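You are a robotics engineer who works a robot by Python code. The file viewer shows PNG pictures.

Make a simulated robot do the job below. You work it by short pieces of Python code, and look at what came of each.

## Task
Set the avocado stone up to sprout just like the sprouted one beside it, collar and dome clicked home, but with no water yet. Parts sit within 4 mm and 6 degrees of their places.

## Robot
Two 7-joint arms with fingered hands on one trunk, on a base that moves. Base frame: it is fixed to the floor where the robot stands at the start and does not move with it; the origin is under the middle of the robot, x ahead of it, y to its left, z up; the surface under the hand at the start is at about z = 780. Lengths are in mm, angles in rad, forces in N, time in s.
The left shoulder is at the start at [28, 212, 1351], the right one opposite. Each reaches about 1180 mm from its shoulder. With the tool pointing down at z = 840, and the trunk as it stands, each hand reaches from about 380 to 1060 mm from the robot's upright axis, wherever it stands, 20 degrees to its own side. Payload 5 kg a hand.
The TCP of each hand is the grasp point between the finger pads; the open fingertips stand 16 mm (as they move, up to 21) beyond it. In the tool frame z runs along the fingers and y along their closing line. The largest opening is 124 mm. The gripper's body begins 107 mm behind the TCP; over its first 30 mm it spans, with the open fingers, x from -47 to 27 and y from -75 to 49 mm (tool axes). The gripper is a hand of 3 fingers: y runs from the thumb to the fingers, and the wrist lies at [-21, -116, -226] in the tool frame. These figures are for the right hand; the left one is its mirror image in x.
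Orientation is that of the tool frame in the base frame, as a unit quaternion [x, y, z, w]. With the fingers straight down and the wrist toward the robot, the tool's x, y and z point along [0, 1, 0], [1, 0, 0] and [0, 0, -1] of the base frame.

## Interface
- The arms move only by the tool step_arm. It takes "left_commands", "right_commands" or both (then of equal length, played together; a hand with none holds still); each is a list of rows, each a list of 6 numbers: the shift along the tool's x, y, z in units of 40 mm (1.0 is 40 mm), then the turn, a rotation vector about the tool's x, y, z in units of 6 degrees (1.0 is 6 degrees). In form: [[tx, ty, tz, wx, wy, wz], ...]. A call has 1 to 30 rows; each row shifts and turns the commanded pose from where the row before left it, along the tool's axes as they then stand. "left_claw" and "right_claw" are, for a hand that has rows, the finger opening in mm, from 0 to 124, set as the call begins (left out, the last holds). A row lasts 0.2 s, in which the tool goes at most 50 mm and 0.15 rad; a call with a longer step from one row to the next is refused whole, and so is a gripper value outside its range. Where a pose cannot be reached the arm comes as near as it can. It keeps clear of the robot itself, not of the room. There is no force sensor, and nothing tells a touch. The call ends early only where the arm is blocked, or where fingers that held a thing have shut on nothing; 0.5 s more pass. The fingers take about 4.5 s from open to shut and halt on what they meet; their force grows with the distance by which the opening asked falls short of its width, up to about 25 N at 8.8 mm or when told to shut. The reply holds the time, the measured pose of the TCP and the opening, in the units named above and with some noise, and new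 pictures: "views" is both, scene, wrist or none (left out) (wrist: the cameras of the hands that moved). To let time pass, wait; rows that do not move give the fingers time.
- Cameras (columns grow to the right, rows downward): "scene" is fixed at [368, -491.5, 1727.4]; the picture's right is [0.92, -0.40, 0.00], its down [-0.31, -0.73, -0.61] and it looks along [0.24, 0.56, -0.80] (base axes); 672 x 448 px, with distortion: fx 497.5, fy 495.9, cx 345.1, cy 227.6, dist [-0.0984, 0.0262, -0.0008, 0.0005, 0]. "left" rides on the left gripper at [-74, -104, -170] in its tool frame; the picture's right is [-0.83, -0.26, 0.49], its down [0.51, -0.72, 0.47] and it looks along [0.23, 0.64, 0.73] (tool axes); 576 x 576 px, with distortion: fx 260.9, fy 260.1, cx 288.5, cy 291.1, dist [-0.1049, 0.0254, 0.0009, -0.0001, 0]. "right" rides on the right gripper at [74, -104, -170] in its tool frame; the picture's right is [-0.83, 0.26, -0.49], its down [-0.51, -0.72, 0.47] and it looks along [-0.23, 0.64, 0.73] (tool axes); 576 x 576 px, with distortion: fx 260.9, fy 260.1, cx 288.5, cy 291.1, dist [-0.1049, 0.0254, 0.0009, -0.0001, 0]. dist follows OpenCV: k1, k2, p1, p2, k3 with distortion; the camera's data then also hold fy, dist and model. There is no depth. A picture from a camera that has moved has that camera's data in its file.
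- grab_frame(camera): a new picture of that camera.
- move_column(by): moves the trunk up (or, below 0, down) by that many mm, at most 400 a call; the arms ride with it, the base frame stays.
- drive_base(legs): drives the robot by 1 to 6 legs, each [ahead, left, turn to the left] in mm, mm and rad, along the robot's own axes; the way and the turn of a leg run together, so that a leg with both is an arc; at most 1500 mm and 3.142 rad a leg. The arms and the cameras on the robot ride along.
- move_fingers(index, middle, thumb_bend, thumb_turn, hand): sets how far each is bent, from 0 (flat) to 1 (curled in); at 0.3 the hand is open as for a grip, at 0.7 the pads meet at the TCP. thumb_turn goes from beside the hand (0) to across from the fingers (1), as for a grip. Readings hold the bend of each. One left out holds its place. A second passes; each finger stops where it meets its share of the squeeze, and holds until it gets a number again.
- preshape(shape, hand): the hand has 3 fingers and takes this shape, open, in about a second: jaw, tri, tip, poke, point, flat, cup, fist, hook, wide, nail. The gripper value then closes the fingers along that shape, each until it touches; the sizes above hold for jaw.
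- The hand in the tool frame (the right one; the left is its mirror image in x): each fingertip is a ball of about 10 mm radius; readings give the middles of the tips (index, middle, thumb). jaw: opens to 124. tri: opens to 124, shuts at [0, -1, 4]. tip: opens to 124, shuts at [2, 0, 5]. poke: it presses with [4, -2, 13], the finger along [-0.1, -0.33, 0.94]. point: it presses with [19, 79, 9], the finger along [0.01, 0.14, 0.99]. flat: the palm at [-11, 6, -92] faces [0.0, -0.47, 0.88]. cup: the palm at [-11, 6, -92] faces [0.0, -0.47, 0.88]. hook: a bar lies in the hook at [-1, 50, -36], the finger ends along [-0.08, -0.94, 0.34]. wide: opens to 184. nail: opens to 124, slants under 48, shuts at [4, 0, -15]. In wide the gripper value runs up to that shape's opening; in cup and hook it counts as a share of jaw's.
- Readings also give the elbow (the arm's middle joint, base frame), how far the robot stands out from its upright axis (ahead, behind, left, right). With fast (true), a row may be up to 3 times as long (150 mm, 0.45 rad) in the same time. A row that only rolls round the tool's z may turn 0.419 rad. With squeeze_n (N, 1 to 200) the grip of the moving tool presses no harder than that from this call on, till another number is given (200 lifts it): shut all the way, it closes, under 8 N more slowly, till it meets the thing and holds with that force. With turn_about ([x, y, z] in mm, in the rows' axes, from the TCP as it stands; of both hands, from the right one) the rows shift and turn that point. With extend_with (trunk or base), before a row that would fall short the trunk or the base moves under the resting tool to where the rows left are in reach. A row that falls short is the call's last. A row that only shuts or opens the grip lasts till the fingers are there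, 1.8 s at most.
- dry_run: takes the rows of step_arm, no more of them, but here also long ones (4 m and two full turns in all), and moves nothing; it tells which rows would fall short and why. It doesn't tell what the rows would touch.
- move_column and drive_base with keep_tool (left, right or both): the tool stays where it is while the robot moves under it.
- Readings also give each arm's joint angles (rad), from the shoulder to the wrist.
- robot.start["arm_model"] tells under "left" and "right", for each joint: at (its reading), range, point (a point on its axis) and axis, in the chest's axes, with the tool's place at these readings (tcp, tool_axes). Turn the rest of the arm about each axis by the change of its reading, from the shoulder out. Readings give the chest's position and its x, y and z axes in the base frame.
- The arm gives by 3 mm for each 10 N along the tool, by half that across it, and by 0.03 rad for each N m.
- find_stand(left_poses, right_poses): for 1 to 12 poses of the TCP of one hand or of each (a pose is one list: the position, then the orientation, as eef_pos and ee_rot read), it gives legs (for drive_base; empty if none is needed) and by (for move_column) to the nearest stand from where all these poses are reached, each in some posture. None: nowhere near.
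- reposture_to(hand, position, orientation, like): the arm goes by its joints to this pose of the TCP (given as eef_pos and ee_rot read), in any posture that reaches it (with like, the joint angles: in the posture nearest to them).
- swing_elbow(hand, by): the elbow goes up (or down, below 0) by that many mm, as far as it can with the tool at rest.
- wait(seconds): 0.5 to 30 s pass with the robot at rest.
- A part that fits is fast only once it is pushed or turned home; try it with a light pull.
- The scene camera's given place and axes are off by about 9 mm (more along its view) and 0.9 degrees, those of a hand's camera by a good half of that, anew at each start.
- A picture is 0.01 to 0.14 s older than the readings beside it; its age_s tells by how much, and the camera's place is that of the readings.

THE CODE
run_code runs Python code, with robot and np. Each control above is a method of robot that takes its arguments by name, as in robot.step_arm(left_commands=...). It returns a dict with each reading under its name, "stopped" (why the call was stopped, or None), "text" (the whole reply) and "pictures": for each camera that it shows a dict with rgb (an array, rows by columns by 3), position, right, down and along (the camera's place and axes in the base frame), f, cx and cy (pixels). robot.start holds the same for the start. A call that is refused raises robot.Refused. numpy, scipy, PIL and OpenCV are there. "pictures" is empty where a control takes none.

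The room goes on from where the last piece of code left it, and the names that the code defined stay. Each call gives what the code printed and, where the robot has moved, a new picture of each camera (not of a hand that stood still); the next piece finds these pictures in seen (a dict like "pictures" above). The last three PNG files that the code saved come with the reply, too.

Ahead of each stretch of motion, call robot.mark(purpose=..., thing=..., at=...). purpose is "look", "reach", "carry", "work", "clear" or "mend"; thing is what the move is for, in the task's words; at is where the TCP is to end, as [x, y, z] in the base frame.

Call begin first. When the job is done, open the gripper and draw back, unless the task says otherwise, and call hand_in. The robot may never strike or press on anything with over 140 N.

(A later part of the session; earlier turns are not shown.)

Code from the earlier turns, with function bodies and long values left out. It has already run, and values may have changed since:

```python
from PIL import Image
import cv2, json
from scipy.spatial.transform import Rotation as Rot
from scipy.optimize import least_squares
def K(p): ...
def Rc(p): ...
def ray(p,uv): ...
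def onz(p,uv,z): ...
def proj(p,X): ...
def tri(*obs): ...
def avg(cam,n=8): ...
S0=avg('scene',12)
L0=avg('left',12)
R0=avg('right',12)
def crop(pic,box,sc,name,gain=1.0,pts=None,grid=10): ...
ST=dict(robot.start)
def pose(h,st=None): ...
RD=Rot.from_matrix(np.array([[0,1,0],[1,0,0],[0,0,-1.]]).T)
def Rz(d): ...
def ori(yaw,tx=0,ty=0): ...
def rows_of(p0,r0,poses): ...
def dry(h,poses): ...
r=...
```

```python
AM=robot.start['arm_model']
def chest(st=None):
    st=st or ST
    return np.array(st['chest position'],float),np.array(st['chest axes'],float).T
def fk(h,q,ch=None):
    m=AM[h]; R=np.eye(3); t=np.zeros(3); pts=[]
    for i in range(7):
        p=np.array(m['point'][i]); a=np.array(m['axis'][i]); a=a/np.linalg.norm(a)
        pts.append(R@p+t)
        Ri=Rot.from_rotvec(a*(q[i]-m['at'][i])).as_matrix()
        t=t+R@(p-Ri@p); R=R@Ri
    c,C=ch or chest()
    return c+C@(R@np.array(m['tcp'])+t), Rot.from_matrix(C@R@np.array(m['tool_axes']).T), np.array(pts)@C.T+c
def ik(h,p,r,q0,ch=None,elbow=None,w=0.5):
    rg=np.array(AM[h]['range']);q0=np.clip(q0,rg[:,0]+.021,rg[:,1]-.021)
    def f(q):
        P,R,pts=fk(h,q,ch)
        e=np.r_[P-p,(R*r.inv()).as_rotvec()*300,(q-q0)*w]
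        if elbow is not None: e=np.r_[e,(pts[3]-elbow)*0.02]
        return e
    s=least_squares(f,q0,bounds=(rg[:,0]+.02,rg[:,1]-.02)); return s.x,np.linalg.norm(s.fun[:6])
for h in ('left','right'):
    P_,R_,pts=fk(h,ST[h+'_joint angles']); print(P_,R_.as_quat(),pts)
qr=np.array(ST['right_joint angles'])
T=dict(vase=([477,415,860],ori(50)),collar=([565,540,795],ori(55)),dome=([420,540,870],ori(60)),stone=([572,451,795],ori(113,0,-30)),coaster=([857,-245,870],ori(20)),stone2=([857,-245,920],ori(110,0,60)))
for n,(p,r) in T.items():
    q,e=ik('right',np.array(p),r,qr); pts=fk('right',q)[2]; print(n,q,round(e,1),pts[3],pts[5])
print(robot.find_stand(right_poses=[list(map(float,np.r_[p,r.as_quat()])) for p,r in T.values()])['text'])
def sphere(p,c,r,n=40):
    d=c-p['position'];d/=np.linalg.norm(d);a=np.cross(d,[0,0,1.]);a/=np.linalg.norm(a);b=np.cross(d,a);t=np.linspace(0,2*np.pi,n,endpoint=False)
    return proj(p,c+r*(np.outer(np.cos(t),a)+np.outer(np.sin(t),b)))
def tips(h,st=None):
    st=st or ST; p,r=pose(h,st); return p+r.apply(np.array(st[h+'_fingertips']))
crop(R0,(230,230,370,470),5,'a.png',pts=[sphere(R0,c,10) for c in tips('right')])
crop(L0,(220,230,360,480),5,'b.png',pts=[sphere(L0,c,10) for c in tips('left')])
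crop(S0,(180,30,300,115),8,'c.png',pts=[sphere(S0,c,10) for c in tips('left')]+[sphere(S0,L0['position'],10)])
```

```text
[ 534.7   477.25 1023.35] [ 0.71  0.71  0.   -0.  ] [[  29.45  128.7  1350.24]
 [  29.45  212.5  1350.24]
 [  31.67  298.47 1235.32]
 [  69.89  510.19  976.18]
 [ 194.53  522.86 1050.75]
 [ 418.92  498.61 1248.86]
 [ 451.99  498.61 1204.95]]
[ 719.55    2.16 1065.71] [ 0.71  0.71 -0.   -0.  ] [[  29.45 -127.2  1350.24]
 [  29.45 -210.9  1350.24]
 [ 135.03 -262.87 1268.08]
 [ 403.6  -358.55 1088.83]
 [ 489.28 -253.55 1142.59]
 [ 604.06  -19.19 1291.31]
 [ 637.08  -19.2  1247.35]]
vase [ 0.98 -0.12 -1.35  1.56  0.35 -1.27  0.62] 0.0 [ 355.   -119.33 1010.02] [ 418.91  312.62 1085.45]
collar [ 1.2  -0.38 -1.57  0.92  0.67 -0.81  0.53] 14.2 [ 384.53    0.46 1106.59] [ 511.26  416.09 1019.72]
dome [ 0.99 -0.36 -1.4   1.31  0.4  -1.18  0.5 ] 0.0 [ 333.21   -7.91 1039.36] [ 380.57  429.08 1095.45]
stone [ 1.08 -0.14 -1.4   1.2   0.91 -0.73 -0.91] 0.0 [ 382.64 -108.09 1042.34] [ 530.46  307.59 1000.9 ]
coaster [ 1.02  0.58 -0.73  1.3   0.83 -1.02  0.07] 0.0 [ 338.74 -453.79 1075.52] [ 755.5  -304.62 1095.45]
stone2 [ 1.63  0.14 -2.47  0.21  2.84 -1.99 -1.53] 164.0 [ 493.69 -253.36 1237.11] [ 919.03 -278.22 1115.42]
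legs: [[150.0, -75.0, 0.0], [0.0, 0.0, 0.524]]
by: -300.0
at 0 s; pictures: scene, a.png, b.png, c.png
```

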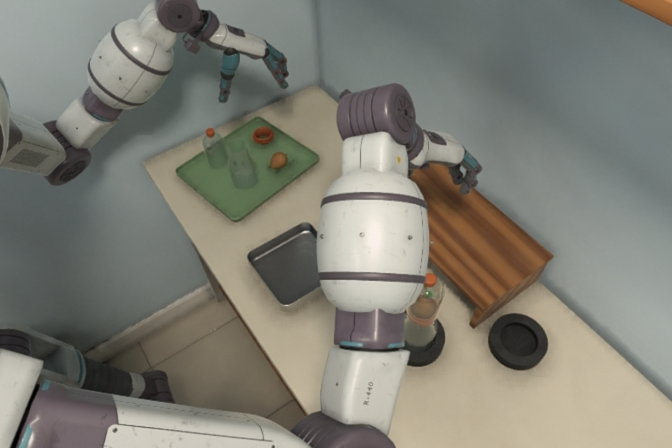

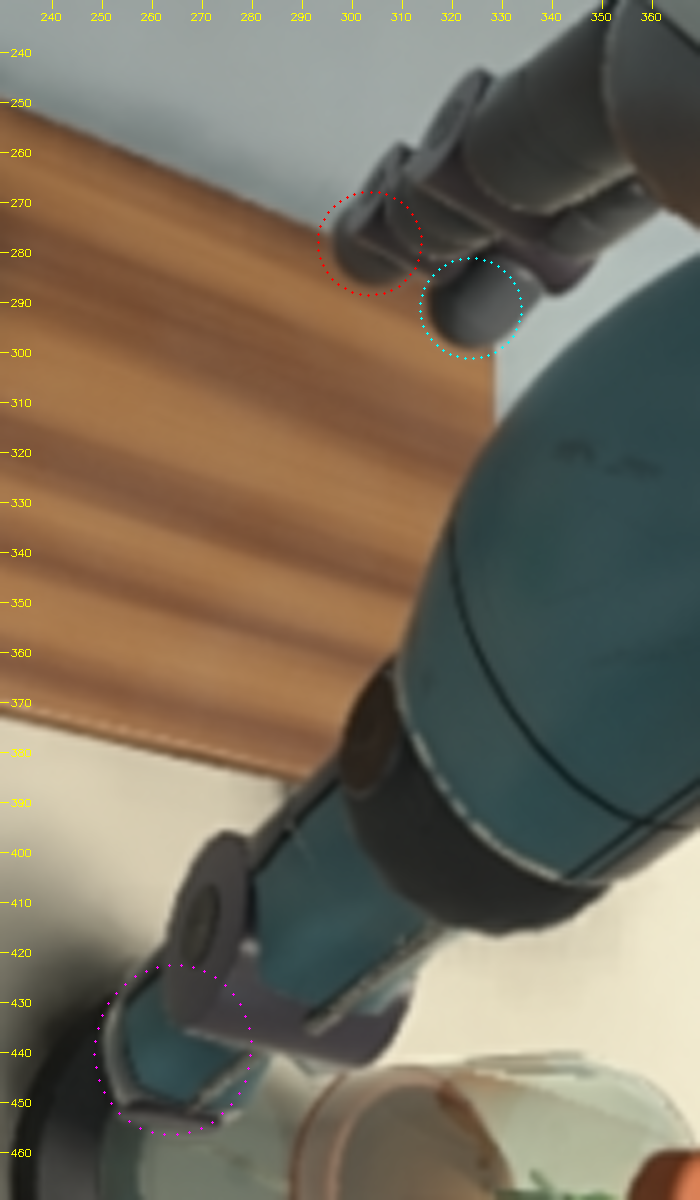

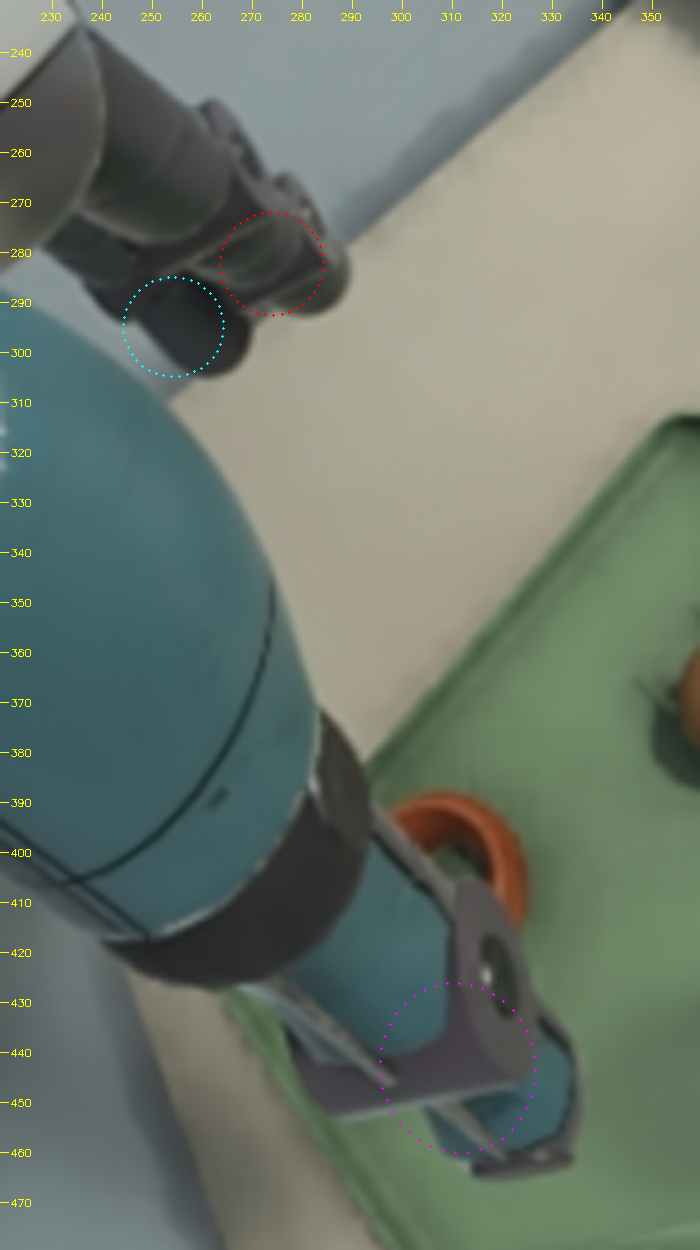

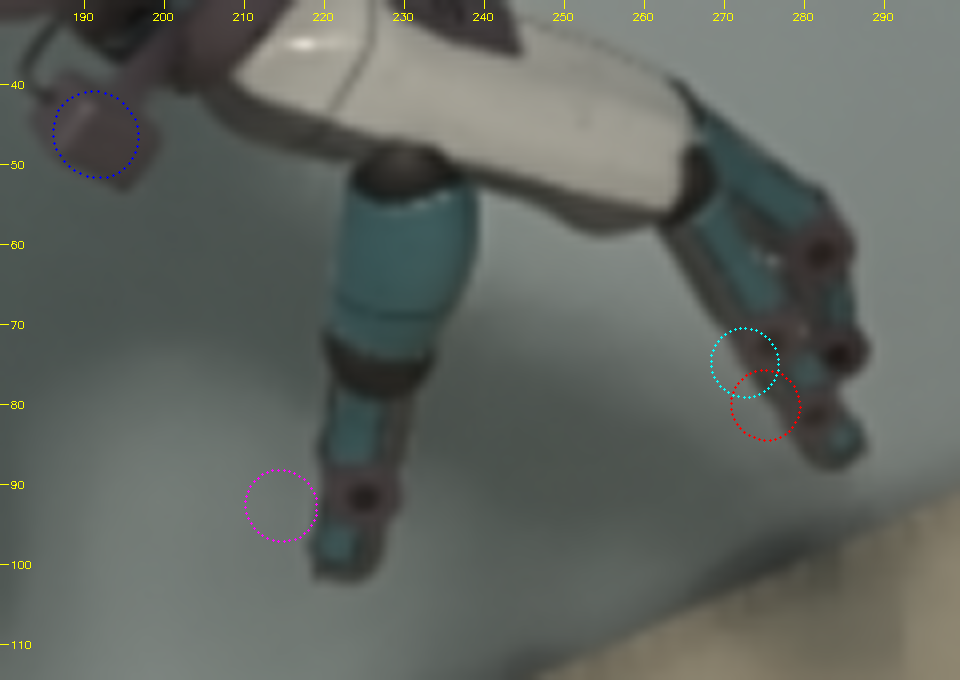

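```python
CAL={'scene':np.zeros(6),'left':np.zeros(6),'right':np.zeros(6)}
S0['cam']='scene';L0['cam']='left';R0['cam']='right'
def cor(p,c=None):
    c=CAL[p['cam']] if c is None else c
    q=dict(p); R=Rc(p); U,_,V=np.linalg.svd(R); R=U@V
    q['position']=np.array(p['position'])+R.T@c[:3]
    R2=Rot.from_rotvec(c[3:],degrees=True).as_matrix().T@R
    q['right'],q['down'],q['along']=R2; return q
tl,tr=tips('left'),tips('right')
known=[(S0,(222.8,97.3),tl[2],1),(S0,(283.3,84),tl[0],1),(L0,(281,284),tl[0],1),(L0,(261.3,296.3),tl[1],1),(L0,(321,448),tl[2],2),(R0,(304.8,277.7),tr[0],1),(R0,(324.3,290.3),tr[1],1),(R0,(265.5,438.5),tr[2],2)]
ties=dict(knob=[(S0,(209.7,132.2)),(L0,(335.6,515.3))],stone=[(S0,(278.5,159.7)),(L0,(371.5,370.7))],tc1=[(S0,(318,157.5)),(L0,(357.5,313))],tc2=[(S0,(235,220.3)),(L0,(552,452))],
 exk=[(S0,(429.7,279.3)),(R0,(367.3,472))],r1=[(S0,(552.5,255.5)),(L0,(520.3,34))],r2=[(L0,(349,181.3)),(R0,(92,194))],r3=[(L0,(435.5,226.5)),(R0,(-0.5,308))],r4=[(L0,(444,256.5)),(R0,(41,338))])
def f(x):
    C=dict(scene=x[:6],left=x[6:12],right=x[12:18]); e=[x[:3]/6,x[3:6]/.55,x[6:9]/3.5,x[9:12]/.35,x[12:15]/3.5,x[15:18]/.35]
    for p,uv,X,s in known: e.append((proj(cor(p,C[p['cam']]),X)[0]-uv)/s)
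    for i,o in enumerate(ties.values()):
        for p,uv in o: e.append((proj(cor(p,C[p['cam']]),x[18+3*i:21+3*i])[0]-uv)/.6)
    return np.concatenate(e)
s=least_squares(f,np.r_[np.zeros(18),np.concatenate([tri(*o)[0] for o in ties.values()])])
CAL=dict(scene=s.x[:6],left=s.x[6:12],right=s.x[12:18]); print(CAL); print(s.fun)
for i,k in enumerate(ties): print(k,s.x[18+3*i:21+3*i])
Sc=cor(S0);Lc=cor(L0)
for n,uv,z in [('tFL',(143,162),780),('tBL',(315,85),780),('tF',(305,410),780),('bb',(97,361),0),('bb',(210,294),0),('coaster',(518.5,338.5),797),('collar',(263,133.5),800)]: print(n,onz(Sc,uv,z))
print('vase mouth',tri((Sc,(236.7,145)),(Lc,(403,433.5))))
ql=np.array(ST['left_joint angles'])
qt,e=ik('left',np.array([150,350,850.]),ori(-5),np.array([-.7,.35,.1,2.2,.3,-1,0]),elbow=np.array([-330,370,1080]))
print(qt,e)
for t in np.linspace(0,1,7):
    P_,R_,pts=fk('left',ql+(qt-ql)*t); print(P_,'elb',pts[3],'wr',pts[5],R_.apply([0,0,1]))
```

```text
{'scene': array([-6.02, -2.42, -2.18,  0.34, -0.55,  0.01]), 'left': array([-4.9 , -1.91,  2.89, -0.04, -0.53, -0.41]), 'right': array([-1.24,  0.99,  0.54, -0.05,  0.04, -0.54])}
[-1.   -0.4  -0.36  0.62 -1.    0.01 -1.4  -0.55  0.83 -0.12 -1.52 -1.18 -0.35  0.28  0.15 -0.15  0.12 -1.54 -0.19  0.06 -0.54  0.71  0.35 -0.07 -0.07  0.14
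 -0.35  0.07 -0.11 -0.6   0.49  0.05 -0.52 -0.4   1.18 -0.13  0.03  0.4  -0.    0.   -0.   -0.    0.52 -0.56  0.33  0.37 -1.53  0.3  -0.1  -0.54  0.01 -0.
 -0.    0.    0.12 -0.2   0.17  0.14 -0.18 -0.12 -0.03  0.17 -0.91 -0.56 -0.02  0.85  0.43  0.26  0.   -0.44]
knob [416.06 540.17 882.74]
stone [563.01 453.36 803.18]
tc1 [667.48 432.79 790.07]
tc2 [400.5  314.91 784.55]
exk [ 661.68 -135.37 1014.22]
r1 [ 985.37 -120.54  877.77]
r2 [883.82 318.47 876.98]
r3 [681.61 270.43 875.76]
r4 [690.74 255.36 775.38]
tFL [220.66 621.59 780.  ]
tBL [777.54 749.82 780.  ]
tF [ 400.79 -184.65  780.  ]
bb [-230.49  531.33    0.  ]
bb [240.43 650.49   0.  ]
coaster [ 850.99 -227.11  797.  ]
collar [556.36 573.63 800.  ]
vase mouth (array([462.61, 439.54, 905.24]), [0.5913770148601685, 0.5913770148602061])
[-0.96  0.2   0.55  2.49  0.87 -0.76 -0.39] 34.02782012222286
[ 534.7   477.25 1023.35] elb [ 69.89 510.19 976.18] wr [ 418.92  498.61 1248.86] [ 0.  0. -1.]
[488.82 444.16 949.75] elb [-10.13 482.47 955.61] wr [ 375.28  482.45 1174.17] [-0.   -0.03 -1.  ]
[430.07 415.37 891.46] elb [-95.85 453.33 954.66] wr [ 317.48  467.04 1113.67] [ 0.   -0.07 -1.  ]
[362.9  392.35 850.04] elb [-182.1   422.93  974.55] wr [ 249.61  452.26 1069.81] [ 0.01 -0.09 -1.  ]
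[291.51 376.11 825.8 ] elb [-263.52  391.43 1015.09] wr [ 176.15  437.98 1043.95] [ 0.02 -0.1  -0.99]
[219.55 367.17 818.2 ] elb [-334.95  358.99 1074.68] wr [ 101.63  424.07 1036.33] [ 0.03 -0.09 -1.  ]
[150.13 365.5  826.17] elb [-391.77  325.77 1150.45] wr [  30.44  410.38 1046.13] [ 0.03 -0.05 -1.  ]
at 0 s; pictures: none, as the robot has not moved
```

```python
for tgt,el in (([290,420,990.],[-150,370,950]),([270,420,975.],[-170,370,950]),([300,430,1010.],[-130,380,930])):
    qt,e=ik('left',np.array(tgt),ori(0),ql,elbow=np.array(el))
    print(qt,e)
    for t in np.linspace(0,1,6):
        P_,R_,pts=fk('left',ql+(qt-ql)*t); print(P_,'elb',pts[3],'wr',pts[5],R_.apply([0,0,1]))
c,C=chest(); ch2=(Rz(16).apply(c)+[35,0,0],Rz(16).as_matrix()@C)
T=dict(vase=([462,440,880],ori(55)),collar=([556,573,795],ori(65)),dome=([416,540,885],ori(80)),stone=([563,453,800],ori(113,0,-35)),coaster=([851,-227,890],ori(30)),coaster55=([851,-227,890],ori(55)),coasterhi=([851,-227,1080],ori(55)),stone2=([851,-227,930],ori(-35,0,55)))
for n,(p,r) in T.items():
    q,e=ik('right',np.array(p),r,qr,ch2); pts=fk('right',q,ch2)[2]; print(n,q,round(e,1),pts[3],pts[5])
def circ(c,r,n=48,ax=None):
    t=np.linspace(0,2*np.pi,n,endpoint=False); X=r*np.c_[np.cos(t),np.sin(t),0*t]
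    if ax is not None: X=Rot.align_vectors([ax],[[0,0,1]])[0].apply(X)
    return X+np.array(c,float)
def rings(p,c,prof,ax=None,n=48):
    a=np.array([0,0,1.]) if ax is None else np.array(ax)/np.linalg.norm(ax)
    return [proj(cor(p),circ(np.array(c,float)+a*h,r,n,a)) for r,h in prof]
vp=[(34,0),(34,55),(26,120)]
crop(S0,(190,115,300,200),10,'a.png',gain=2,pts=rings(S0,[462,440,783],vp)+rings(S0,[416,540,783],[(29,0),(29,70),(11,108)]))
crop(L0,(310,385,460,550),7,'b.png',gain=2,pts=rings(L0,[462,440,783],vp)+rings(L0,[416,540,783],[(29,0),(29,70),(11,108)]))
```

```text
[-0.21  0.32  0.85  2.49  0.96 -1.68 -0.16] 48.567433818553646
[ 534.7   477.25 1023.35] elb [ 69.89 510.19 976.18] wr [ 418.92  498.61 1248.86] [ 0.  0. -1.]
[ 494.77  467.55 1007.81] elb [ 32.62 487.6  957.19] wr [ 379.68  500.43 1232.31] [-0.   -0.04 -1.  ]
[451.68 460.96 994.86] elb [ -7.84 463.93 943.33] wr [ 337.4   501.96 1218.42] [-0.   -0.07 -1.  ]
[405.85 456.48 984.69] elb [-50.68 439.22 935.08] wr [ 292.7   502.18 1207.92] [-0.01 -0.08 -1.  ]
[357.78 453.16 977.62] elb [-95.04 413.53 932.78] wr [ 246.43  500.21 1201.47] [-0.01 -0.09 -1.  ]
[308.09 450.05 973.98] elb [-140.01  386.91  936.67] wr [ 199.7   495.33 1199.64] [-0.03 -0.08 -1.  ]
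[-0.28  0.27  0.88  2.49  0.98 -1.61 -0.22] 50.251404237367026
[ 534.7   477.25 1023.35] elb [ 69.89 510.19 976.18] wr [ 418.92  498.61 1248.86] [ 0.  0. -1.]
[ 491.91  466.33 1001.45] elb [ 26.3  484.14 954.79] wr [ 376.62  501.28 1225.51] [ 0.   -0.04 -1.  ]
[445.03 459.44 983.41] elb [-21.34 456.69 940.4 ] wr [ 330.13  503.69 1206.04] [ 0.   -0.08 -1.  ]
[394.61 455.45 969.58] elb [-71.76 427.93 933.68] wr [ 280.32  504.62 1191.49] [-0.   -0.09 -1.  ]
[341.36 453.17 960.39] elb [-123.61  397.95  935.08] wr [ 228.38  503.01 1182.82] [-0.01 -0.1  -1.  ]
[286.15 451.47 956.31] elb [-175.44  366.85  944.81] wr [ 175.87  498.   1180.8 ] [-0.02 -0.09 -1.  ]
[-0.13  0.35  0.87  2.49  0.97 -1.77 -0.14] 44.549288281377535
[ 534.7   477.25 1023.35] elb [ 69.89 510.19 976.18] wr [ 418.92  498.61 1248.86] [ 0.  0. -1.]
[ 496.03  470.5  1015.61] elb [ 38.66 490.03 958.99] wr [ 380.83  502.16 1240.21] [-0.   -0.03 -1.  ]
[ 454.62  466.18 1008.96] elb [  4.9  468.95 945.5 ] wr [ 340.23  505.12 1232.83] [-0.   -0.06 -1.  ]
[ 410.78  463.26 1003.57] elb [-30.91 446.99 936.05] wr [ 297.64  506.49 1227.3 ] [-0.01 -0.08 -1.  ]
[364.87 460.8  999.74] elb [-68.21 424.16 930.91] wr [ 253.78  505.4  1224.22] [-0.02 -0.08 -1.  ]
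[317.41 457.9  997.79] elb [-106.43  400.5   930.28] wr [ 209.56  501.14 1224.11] [-0.03 -0.08 -1.  ]
vase [ 0.98  0.06 -1.26  1.73  0.34 -1.37  0.72] 0.0 [ 441.15  -97.93 1005.92] [ 413.06  332.95 1105.45]
collar [ 1.06 -0.22 -1.19  1.03  0.5  -0.95  0.29] 0.0 [ 416.82   30.51 1046.61] [ 526.39  459.07 1020.45]
dome [ 1.04 -0.11 -1.27  1.49  0.59 -1.18  0.28] 0.0 [ 431.58  -13.62 1032.16] [ 416.88  422.29 1110.45]
stone [ 1.26  0.17 -1.66  1.51  0.54 -0.61 -0.2 ] 0.0 [ 525.55 -127.62 1100.59] [505.27 302.72 996.9 ]
coaster [ 0.72  0.99 -0.55  1.61  1.01 -0.96  0.09] 0.0 [ 378.88 -526.96 1119.16] [ 761.4  -303.34 1115.45]
coaster55 [ 0.68  0.8  -0.25  1.46  1.2  -1.22 -0.62] 0.0 [ 384.09 -469.26 1057.47] [ 802.05 -334.06 1115.45]
coasterhi [ 0.86  0.84 -0.17  1.59  1.22 -1.51 -0.46] 0.0 [ 429.76 -470.99 1107.99] [ 802.05 -334.06 1305.45]
stone2 [ 0.28  0.36  0.28  1.83  0.5  -0.86  1.04] 0.0 [ 221.77 -353.2   908.75] [ 643.24 -321.89 1041.86]
at 0 s; pictures: a.png, b.png
```

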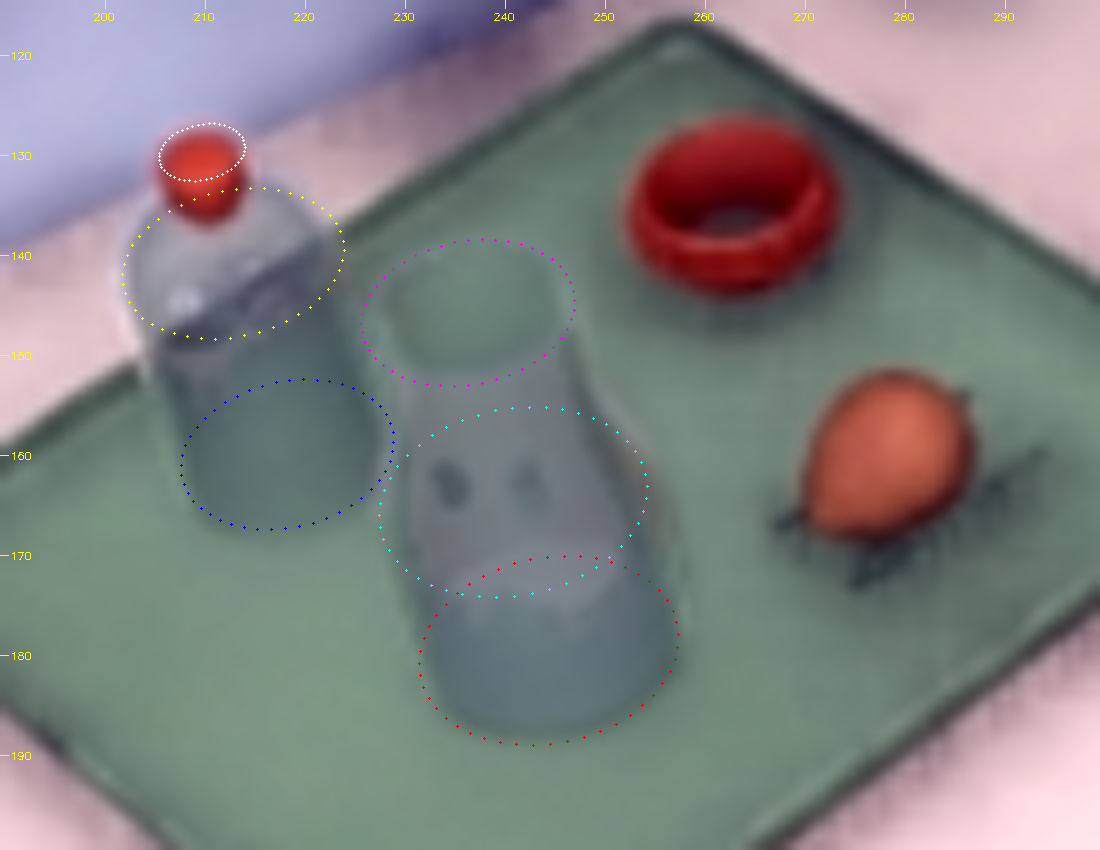

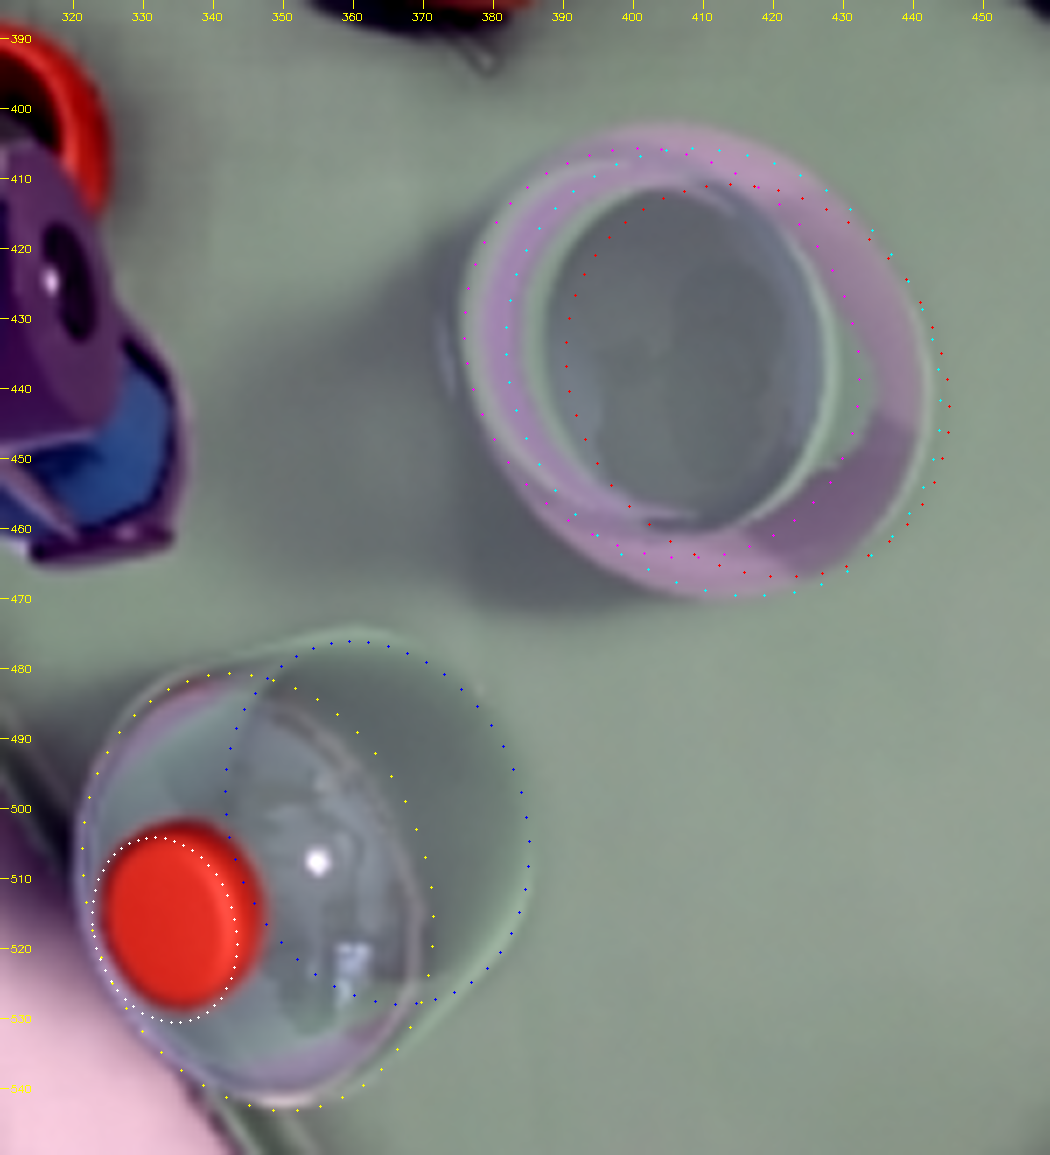

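```python
print([robot.grab_frame(camera='right')['pictures']['right']['position'] for i in range(3)])
LOG=[]
def upd(r,show=True):
    global LAST
    LAST=r
    for k,v in r.items():
        if k not in('pictures','text'): ST[k]=v
    if show: print('stopped',r['stopped'],'t',r.get('time'),'R',r.get('right_eef_pos'),'w',r.get('right_width'),'q',r.get('right_joint angles'),'elb',r.get('right_elbow'),'chest',r.get('chest position'))
    if r['stopped']: print(r['text'])
    return r
tgt=np.array([318,452,938.])
qt,e=ik('left',tgt,ori(0),ql,elbow=np.array([-170,350,935]))
print(qt,e)
zs=[fk('left',ql+(qt-ql)*t)[0] for t in np.linspace(0,1,6)]; print(np.array(zs))
assert e<3 and qt[3]<2.49
robot.mark(purpose='clear',thing='left arm out of the way of the tray',at=tgt.tolist())
r=upd(robot.reposture_to(hand='left',position=tgt.tolist(),orientation=ori(0).as_quat().tolist(),like=qt.tolist())); print(r['text'])
```

```text
[array([ 615.1,   75.4, 1236.7]), array([ 615.1,   75.4, 1236.7]), array([ 615.1,   75.4, 1236.7])]
[-0.25  0.26  0.77  2.49  0.78 -1.55 -0.2 ] 0.009167578134701496
[[ 534.7   477.25 1023.35]
 [ 498.69  465.68  998.44]
 [ 458.58  458.1   977.12]
 [ 414.78  453.82  959.66]
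 [ 367.73  452.06  946.47]
 [ 317.99  452.    938.  ]]
stopped None t 2.6 R [718.1, 2.2, 1068.5] w 123.5 q [1.147, 0.37, -0.86, 1.861, 0.447, -1.738, 0.915] elb [402.2, -357.8, 1091.9] chest [10.1, 0.8, 1354.6]
time: 2.6
left_eef_pos: [318.3, 453.0, 938.7]
left_ee_rot: [0.708, 0.707, 0.0, 0.001]
left_width: 123.4
left_shape: jaw
left_bend: [0.3, 0.3, 0.3, 0.97]
left_fingertips: [[-8.4, 70.1, 3.4], [16.5, 71.6, 5.2], [0.7, -72.5, 1.3]]
left_joint angles: [-0.351, 0.368, 0.733, 2.485, 0.813, -1.435, -0.098]
left_elbow: [-191.1, 408.8, 969.7]
right_eef_pos: [718.1, 2.2, 1068.5]
right_ee_rot: [0.707, 0.707, 0.0, 0.0]
right_width: 123.5
right_shape: jaw
right_bend: [0.3, 0.3, 0.3, 0.97]
right_fingertips: [[9.1, 71.3, 3.4], [-16.1, 72.3, 4.6], [0.5, -72.2, 2.6]]
right_joint angles: [1.147, 0.37, -0.86, 1.861, 0.447, -1.738, 0.915]
right_elbow: [402.2, -357.8, 1091.9]
trunk travel left (down, up): [-534.0, 29.0]
robot x, y, heading: [2.0, -0.9, 0.002]
stands out: [814.0, 280.0, 540.0, 447.0]
chest position: [10.1, 0.8, 1354.6]
chest axes: [[0.9722, 0.0, -0.2342], [0.0, 1.0, 0.0], [0.2342, 0.0, 0.9722]]
at 3 s; pictures: scene, left
```

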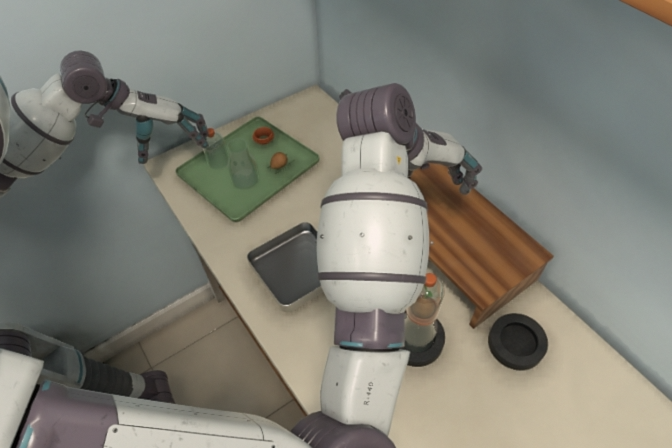

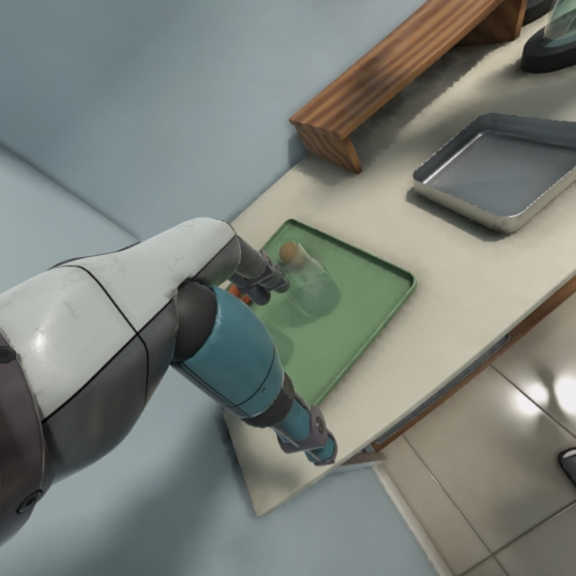

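```python
PIC={'S0':S0,'L0':L0,'R0':R0}
for p in PIC.values(): p['st']={k:v for k,v in robot.start.items() if k not in('pictures','text','arm_model')}
def snap(name,n=8):
    cam={'S':'scene','L':'left','R':'right'}[name[0]]
    p=avg(cam,n); p['cam']=cam; p['st']={k:v for k,v in ST.items() if k not in('pictures','text','arm_model')}; PIC[name]=p; globals()[name]=p
    if cam!='scene':
        P_,R_=pose(cam); print(name,'cam in tool',R_.inv().apply(p['position']-P_),(R_.inv().apply(p['along'])*100))
    return p
for n in ('L0','R0'):
    p=PIC[n];P_,R_=pose(p['cam'],p['st']); print(n,R_.inv().apply(p['position']-P_),R_.inv().apply(p['along'])*100)
snap('L1');snap('S1')
robot.mark(purpose='reach',thing='vase',at=[731,182,1068])
r=upd(robot.drive_base(legs=[[40,-36,0.297]])); print(r['text'])
snap('L2');snap('S2');snap('R2')
crop(S2,(370,255,570,390),6,'a.png')
```

```text
L0 [ -74.6 -101.9 -171. ] [23.23 64.02 73.22]
R0 [  73.2 -103.  -168.2] [-23.17  64.06  73.21]
L1 cam in tool [ -75.19 -102.65 -170.14] [23.25 64.1  73.15]
stopped None t 4.4 R [729.8, 185.6, 1066.7] w 123.5 q [1.147, 0.37, -0.86, 1.861, 0.447, -1.74, 0.915] elb [535.3, -253.6, 1091.1] chest [52.9, -27.3, 1355.2]
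time: 4.4
left_eef_pos: [212.7, 496.2, 937.5]
left_ee_rot: [0.593, 0.805, 0.0, 0.0]
left_width: 123.4
left_shape: jaw
left_bend: [0.3, 0.3, 0.3, 0.97]
left_fingertips: [[-8.4, 70.1, 3.4], [16.5, 71.6, 5.2], [0.7, -72.5, 1.3]]
left_joint angles: [-0.351, 0.368, 0.731, 2.485, 0.813, -1.436, -0.098]
left_elbow: [-260.6, 301.1, 972.5]
right_eef_pos: [729.8, 185.6, 1066.7]
right_ee_rot: [0.592, 0.806, 0.0, 0.0]
right_width: 123.5
right_shape: jaw
right_bend: [0.3, 0.3, 0.3, 0.97]
right_fingertips: [[9.1, 71.3, 3.4], [-16.1, 72.3, 4.6], [0.5, -72.2, 2.6]]
right_joint angles: [1.147, 0.37, -0.86, 1.861, 0.447, -1.74, 0.915]
right_elbow: [535.3, -253.6, 1091.1]
trunk travel left (down, up): [-534.0, 30.0]
robot x, y, heading: [42.8, -27.7, 0.303]
stands out: [814.0, 280.0, 540.0, 447.0]
chest position: [52.9, -27.3, 1355.2]
chest axes: [[0.9281, 0.289, -0.2346], [-0.2973, 0.9548, 0.0002], [0.224, 0.0695, 0.9721]]
L2 cam in tool [ -76.79 -101.74 -171.2 ] [23.19 64.03 73.23]
R2 cam in tool [  73.24 -102.9  -169.3 ] [-23.41  63.97  73.22]
at 4 s; pictures: scene, right, left, a.png
```

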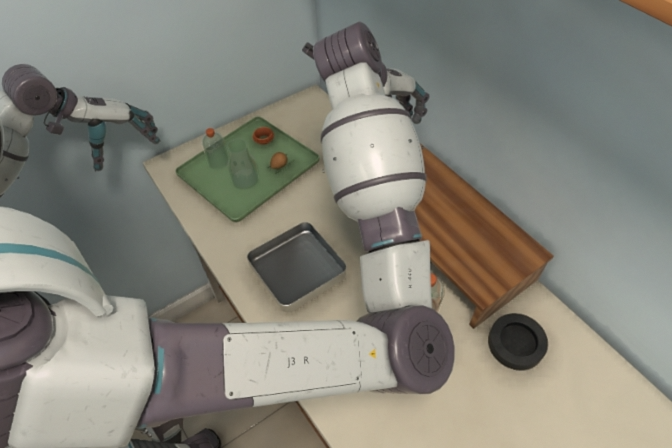

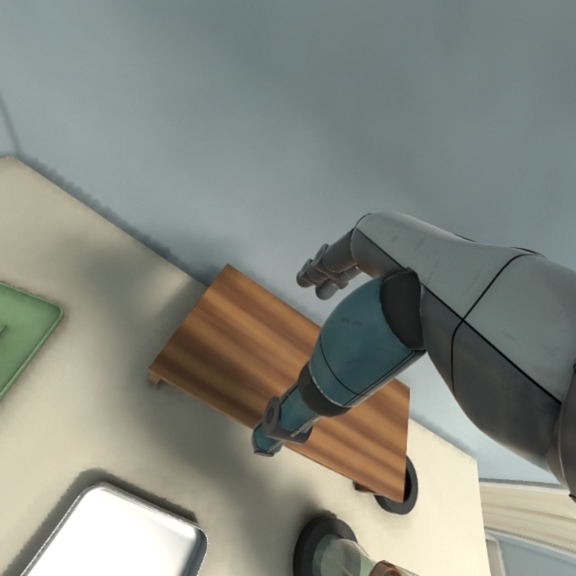

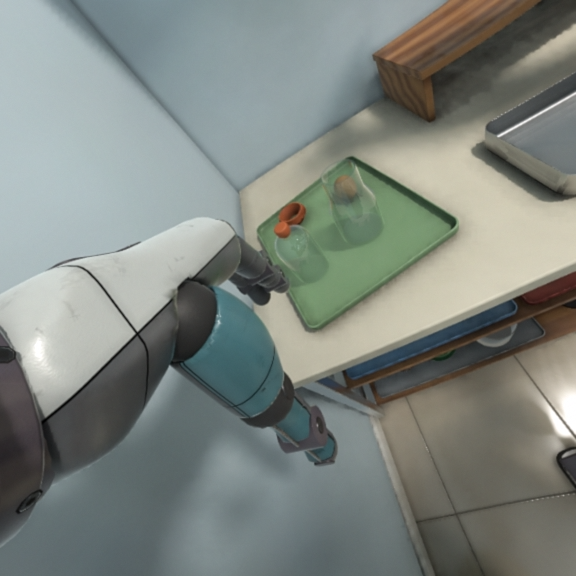

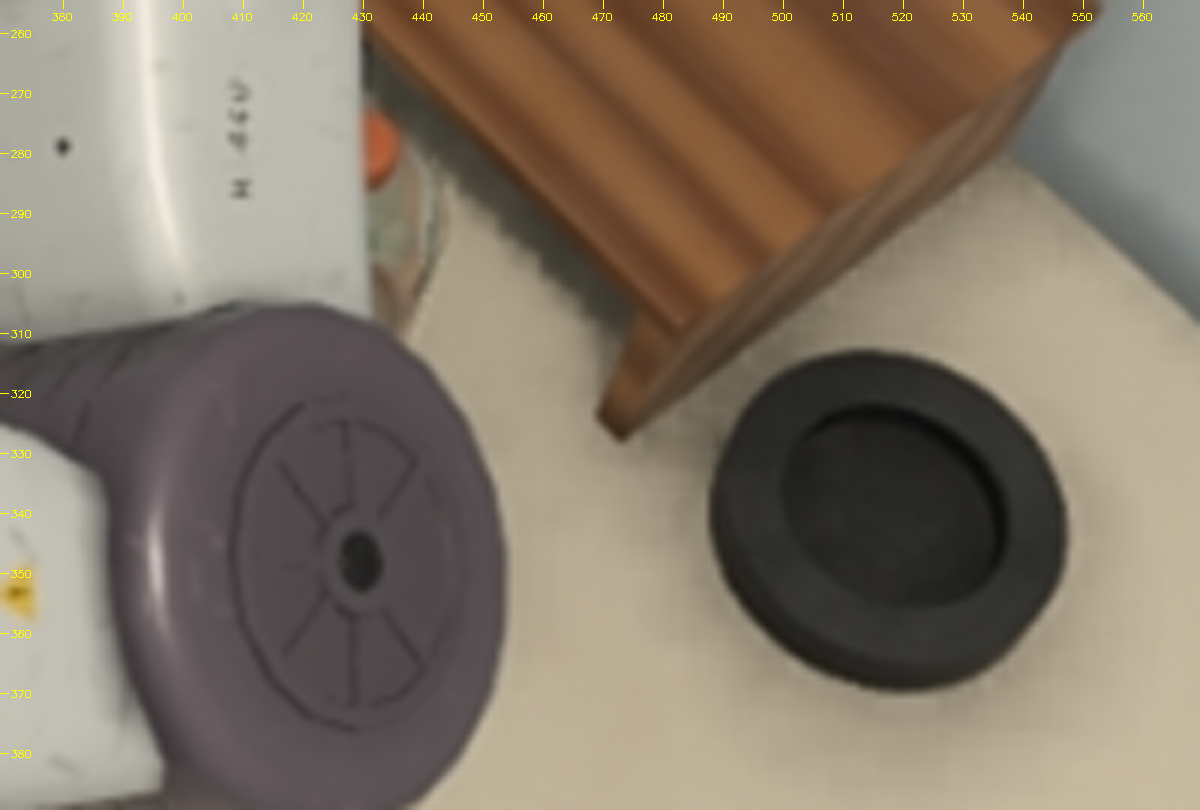

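```python
crop(L2,(260,150,400,295),8,'a.png',gain=1.8)
crop(L1,(265,230,355,330),10,'b.png',gain=2.5)
crop(R2,(280,440,430,576),7,'c.png',gain=1.2)
```

```text
at 4 s; pictures: a.png, b.png, c.png
```

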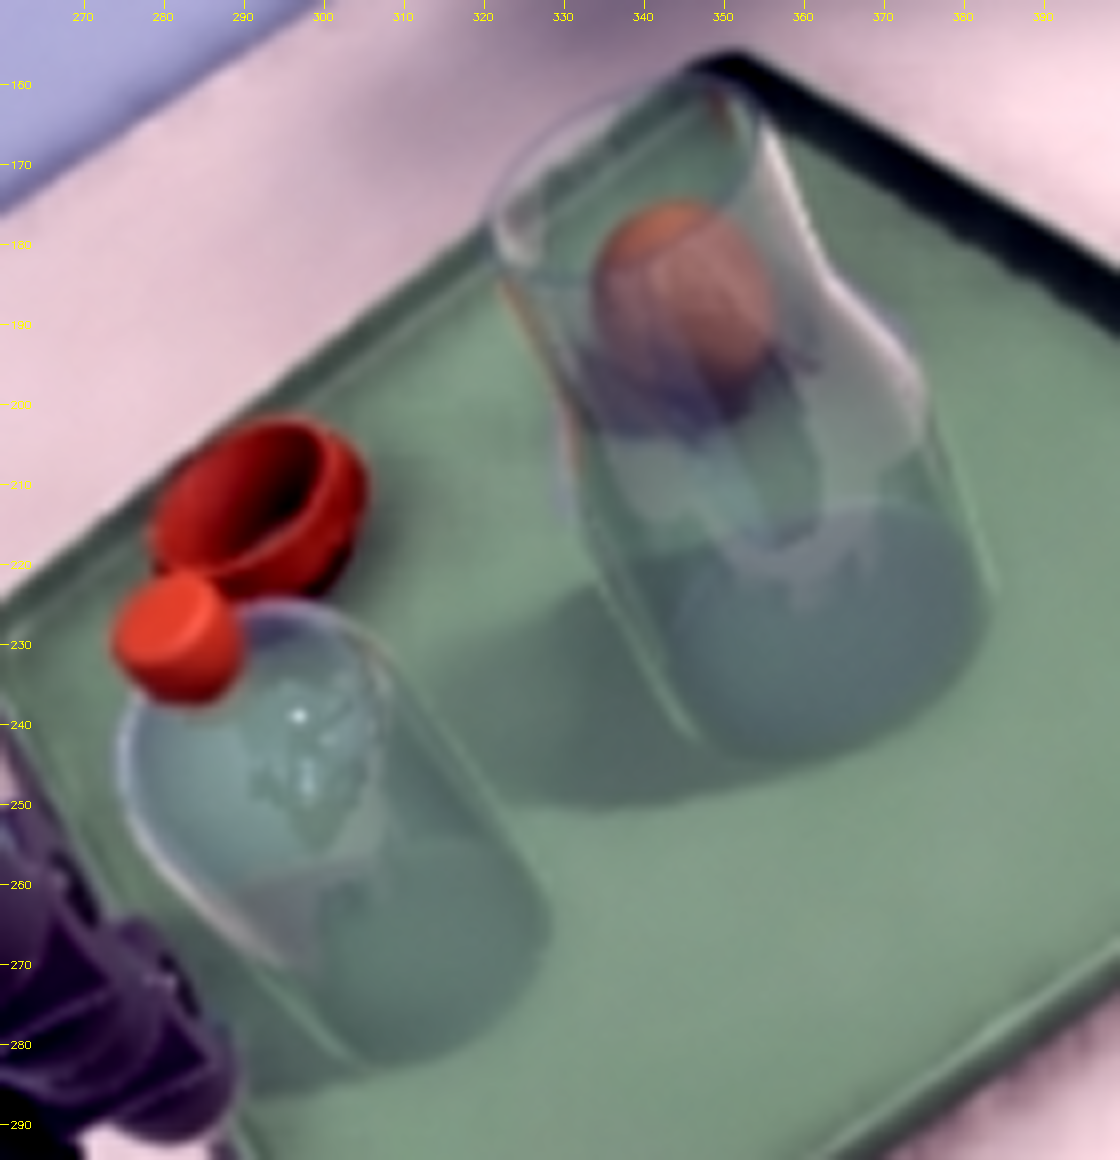

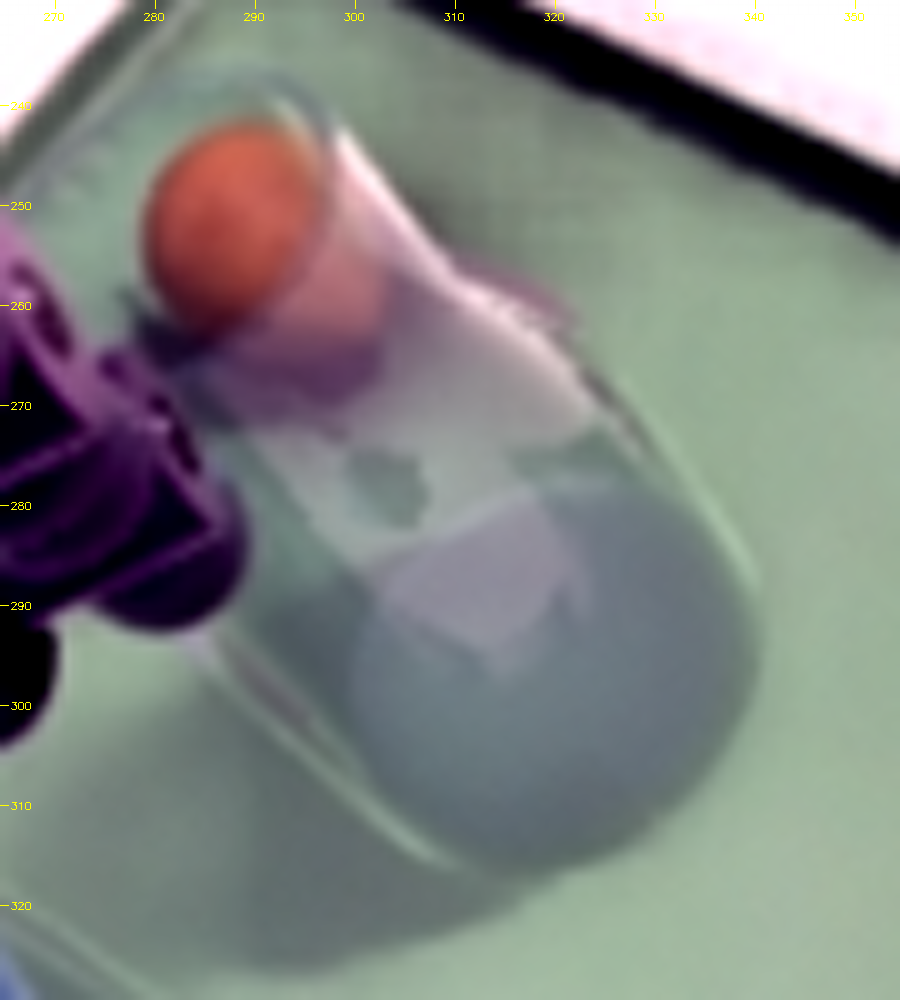

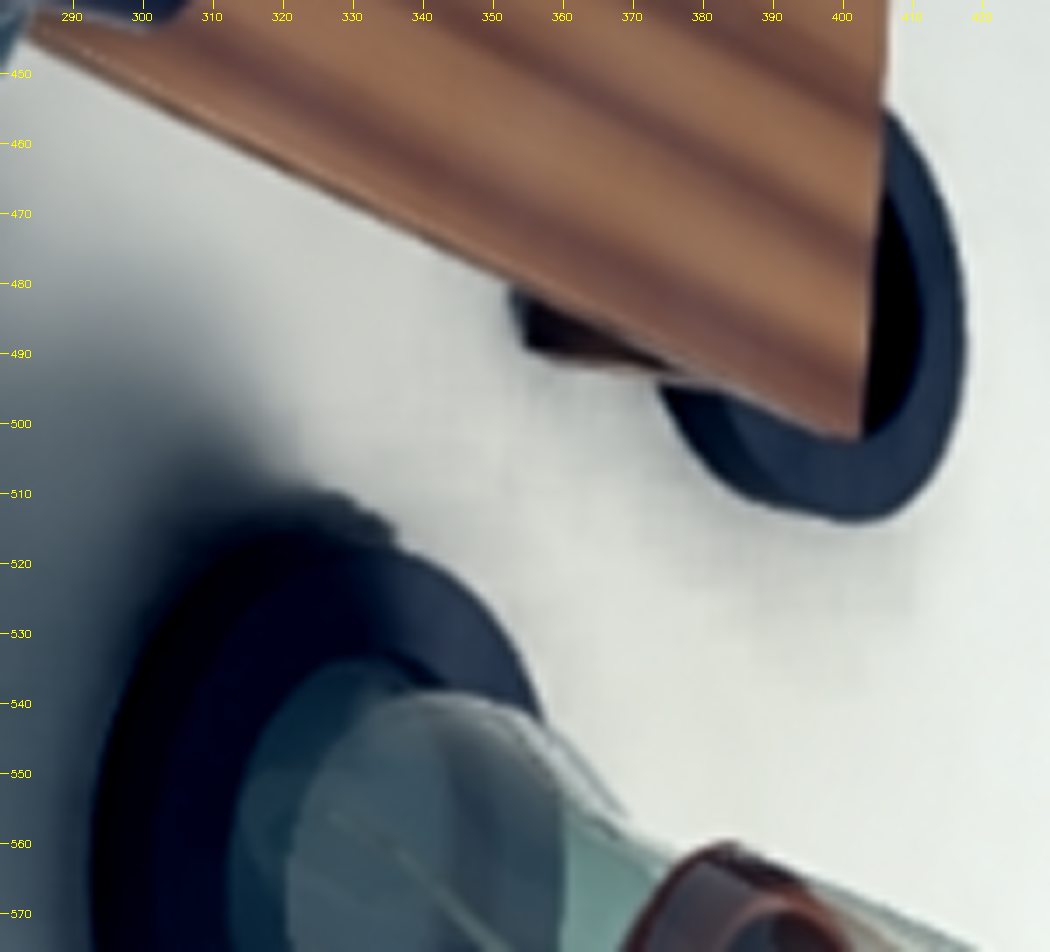

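```python
from scipy.spatial.transform import Slerp
CMD=[*pose('right')]
def path(wps,v=35.,w=0.11,blend=60.,ease=True,start=None):
    """wps: list of (p,R). Corner-blended path, eased at both ends; returns poses."""
    W=[start or tuple(CMD)]+[(np.array(p,float),r) for p,r in wps]
    L=[max(np.linalg.norm(b[0]-a[0])/v,(a[1].inv()*b[1]).magnitude()/w,1e-3) for a,b in zip(W,W[1:])]
    s=np.r_[0,np.cumsum(L)]; Pp=np.array([a[0] for a in W]); sl=Slerp(s,Rot.concatenate([a[1] for a in W]))
    lin=lambda t:np.array([np.interp(t,s,Pp[:,i]) for i in range(3)])
    def at(t):
        for i in range(1,len(W)-1):
            b=min(blend/v,L[i-1]/2,L[i]/2)
            if abs(t-s[i])<b:
                u=(t-s[i]+b)/(2*b); return (1-u)**2*lin(s[i]-b)+2*u*(1-u)*Pp[i]+u*u*lin(s[i]+b)
        return lin(t)
    n=1
    while True:
        k=np.arange(n); sp=np.minimum(1,np.minimum(k+1,n-k)/2.5) if ease else np.ones(n)
        if sp.sum()>=s[-1]-1e-6: break
        n+=1
    ts=np.clip(np.cumsum(sp)/sp.sum()*s[-1],0,s[-1])
    return [(at(t),sl(t)) for t in ts]
def go(wps,claw=None,hold=0,check=True,kw={},**a):
    ps=path(wps,**a); ps+= [ps[-1]]*hold
    for i in range(0,len(ps),30):
        seg=ps[i:i+30]; rows=rows_of(CMD[0],CMD[1],seg)
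        if check:
            d=robot.dry_run(right_commands=rows)
            if 'every row is in reach' not in d['text']: print(d['text']); raise Exception('not reachable')
        k=dict(kw)
        if claw is not None and i==0: k['right_claw']=claw
        r=upd(robot.step_arm(right_commands=rows,**k))
        CMD[:]=seg[-1]
        P_,R_=pose('right'); print('rows',len(rows),'cmd',CMD[0],'meas-cmd',P_-CMD[0],'rot err deg',(R_*CMD[1].inv()).as_rotvec(degrees=True))
        if r['stopped']: CMD[:]=[P_,R_]; break
    return r
robot.mark(purpose='reach',thing='vase',at=[462,440,950])
r=go([([490,415,1010],ori(47)),([462,440,950],ori(50))],claw=90)
print(r['text'])
snap('R3');snap('L3');snap('S3')
crop(R3,(100,130,400,480),3.5,'a.png',gain=1.3)
crop(S3,(370,255,570,390),6,'b.png')
```

```text
stopped None t 7.7 R [462.4, 440.1, 951.0] w 88.3 q [1.107, 0.0, -1.271, 1.744, 0.377, -1.504, 0.867] elb [479.9, -80.3, 1053.5] chest [52.3, -27.0, 1355.9]
rows 14 cmd [462. 440. 950.] meas-cmd [0.4 0.1 1. ] rot err deg [-0.11  0.04  0.01]
time: 7.7
left_eef_pos: [212.3, 496.4, 937.6]
left_ee_rot: [0.593, 0.805, 0.0, 0.0]
left_width: 123.4
left_shape: jaw
left_bend: [0.3, 0.3, 0.3, 0.97]
left_fingertips: [[-8.4, 70.1, 3.4], [16.5, 71.6, 5.2], [0.7, -72.5, 1.3]]
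left_joint angles: [-0.351, 0.368, 0.731, 2.485, 0.812, -1.436, -0.098]
left_elbow: [-260.6, 301.1, 972.5]
right_eef_pos: [462.4, 440.1, 951.0]
right_ee_rot: [0.342, 0.94, -0.001, 0.0]
right_width: 88.3
right_shape: jaw
right_bend: [0.41, 0.41, 0.42, 0.99]
right_fingertips: [[8.3, 54.2, 5.3], [-14.8, 54.6, 4.7], [-0.9, -55.8, 2.9]]
right_joint angles: [1.107, 0.0, -1.271, 1.744, 0.377, -1.504, 0.867]
right_elbow: [479.9, -80.3, 1053.5]
right joints allow a turn about the tool's z of: [0.873, -3.142]
trunk travel left (down, up): [-534.0, 30.0]
robot x, y, heading: [42.8, -27.8, 0.303]
stands out: [631.0, 280.0, 540.0, 284.0]
chest position: [52.3, -27.0, 1355.9]
chest axes: [[0.9283, 0.2892, -0.2337], [-0.2975, 0.9547, -0.0001], [0.2231, 0.0696, 0.9723]]
R3 cam in tool [  73.   -103.15 -169.76] [-23.2   64.21  73.08]
L3 cam in tool [ -76.79 -101.74 -171.2 ] [23.2  64.07 73.2 ]
at 8 s; pictures: scene, right, a.png, b.png
```

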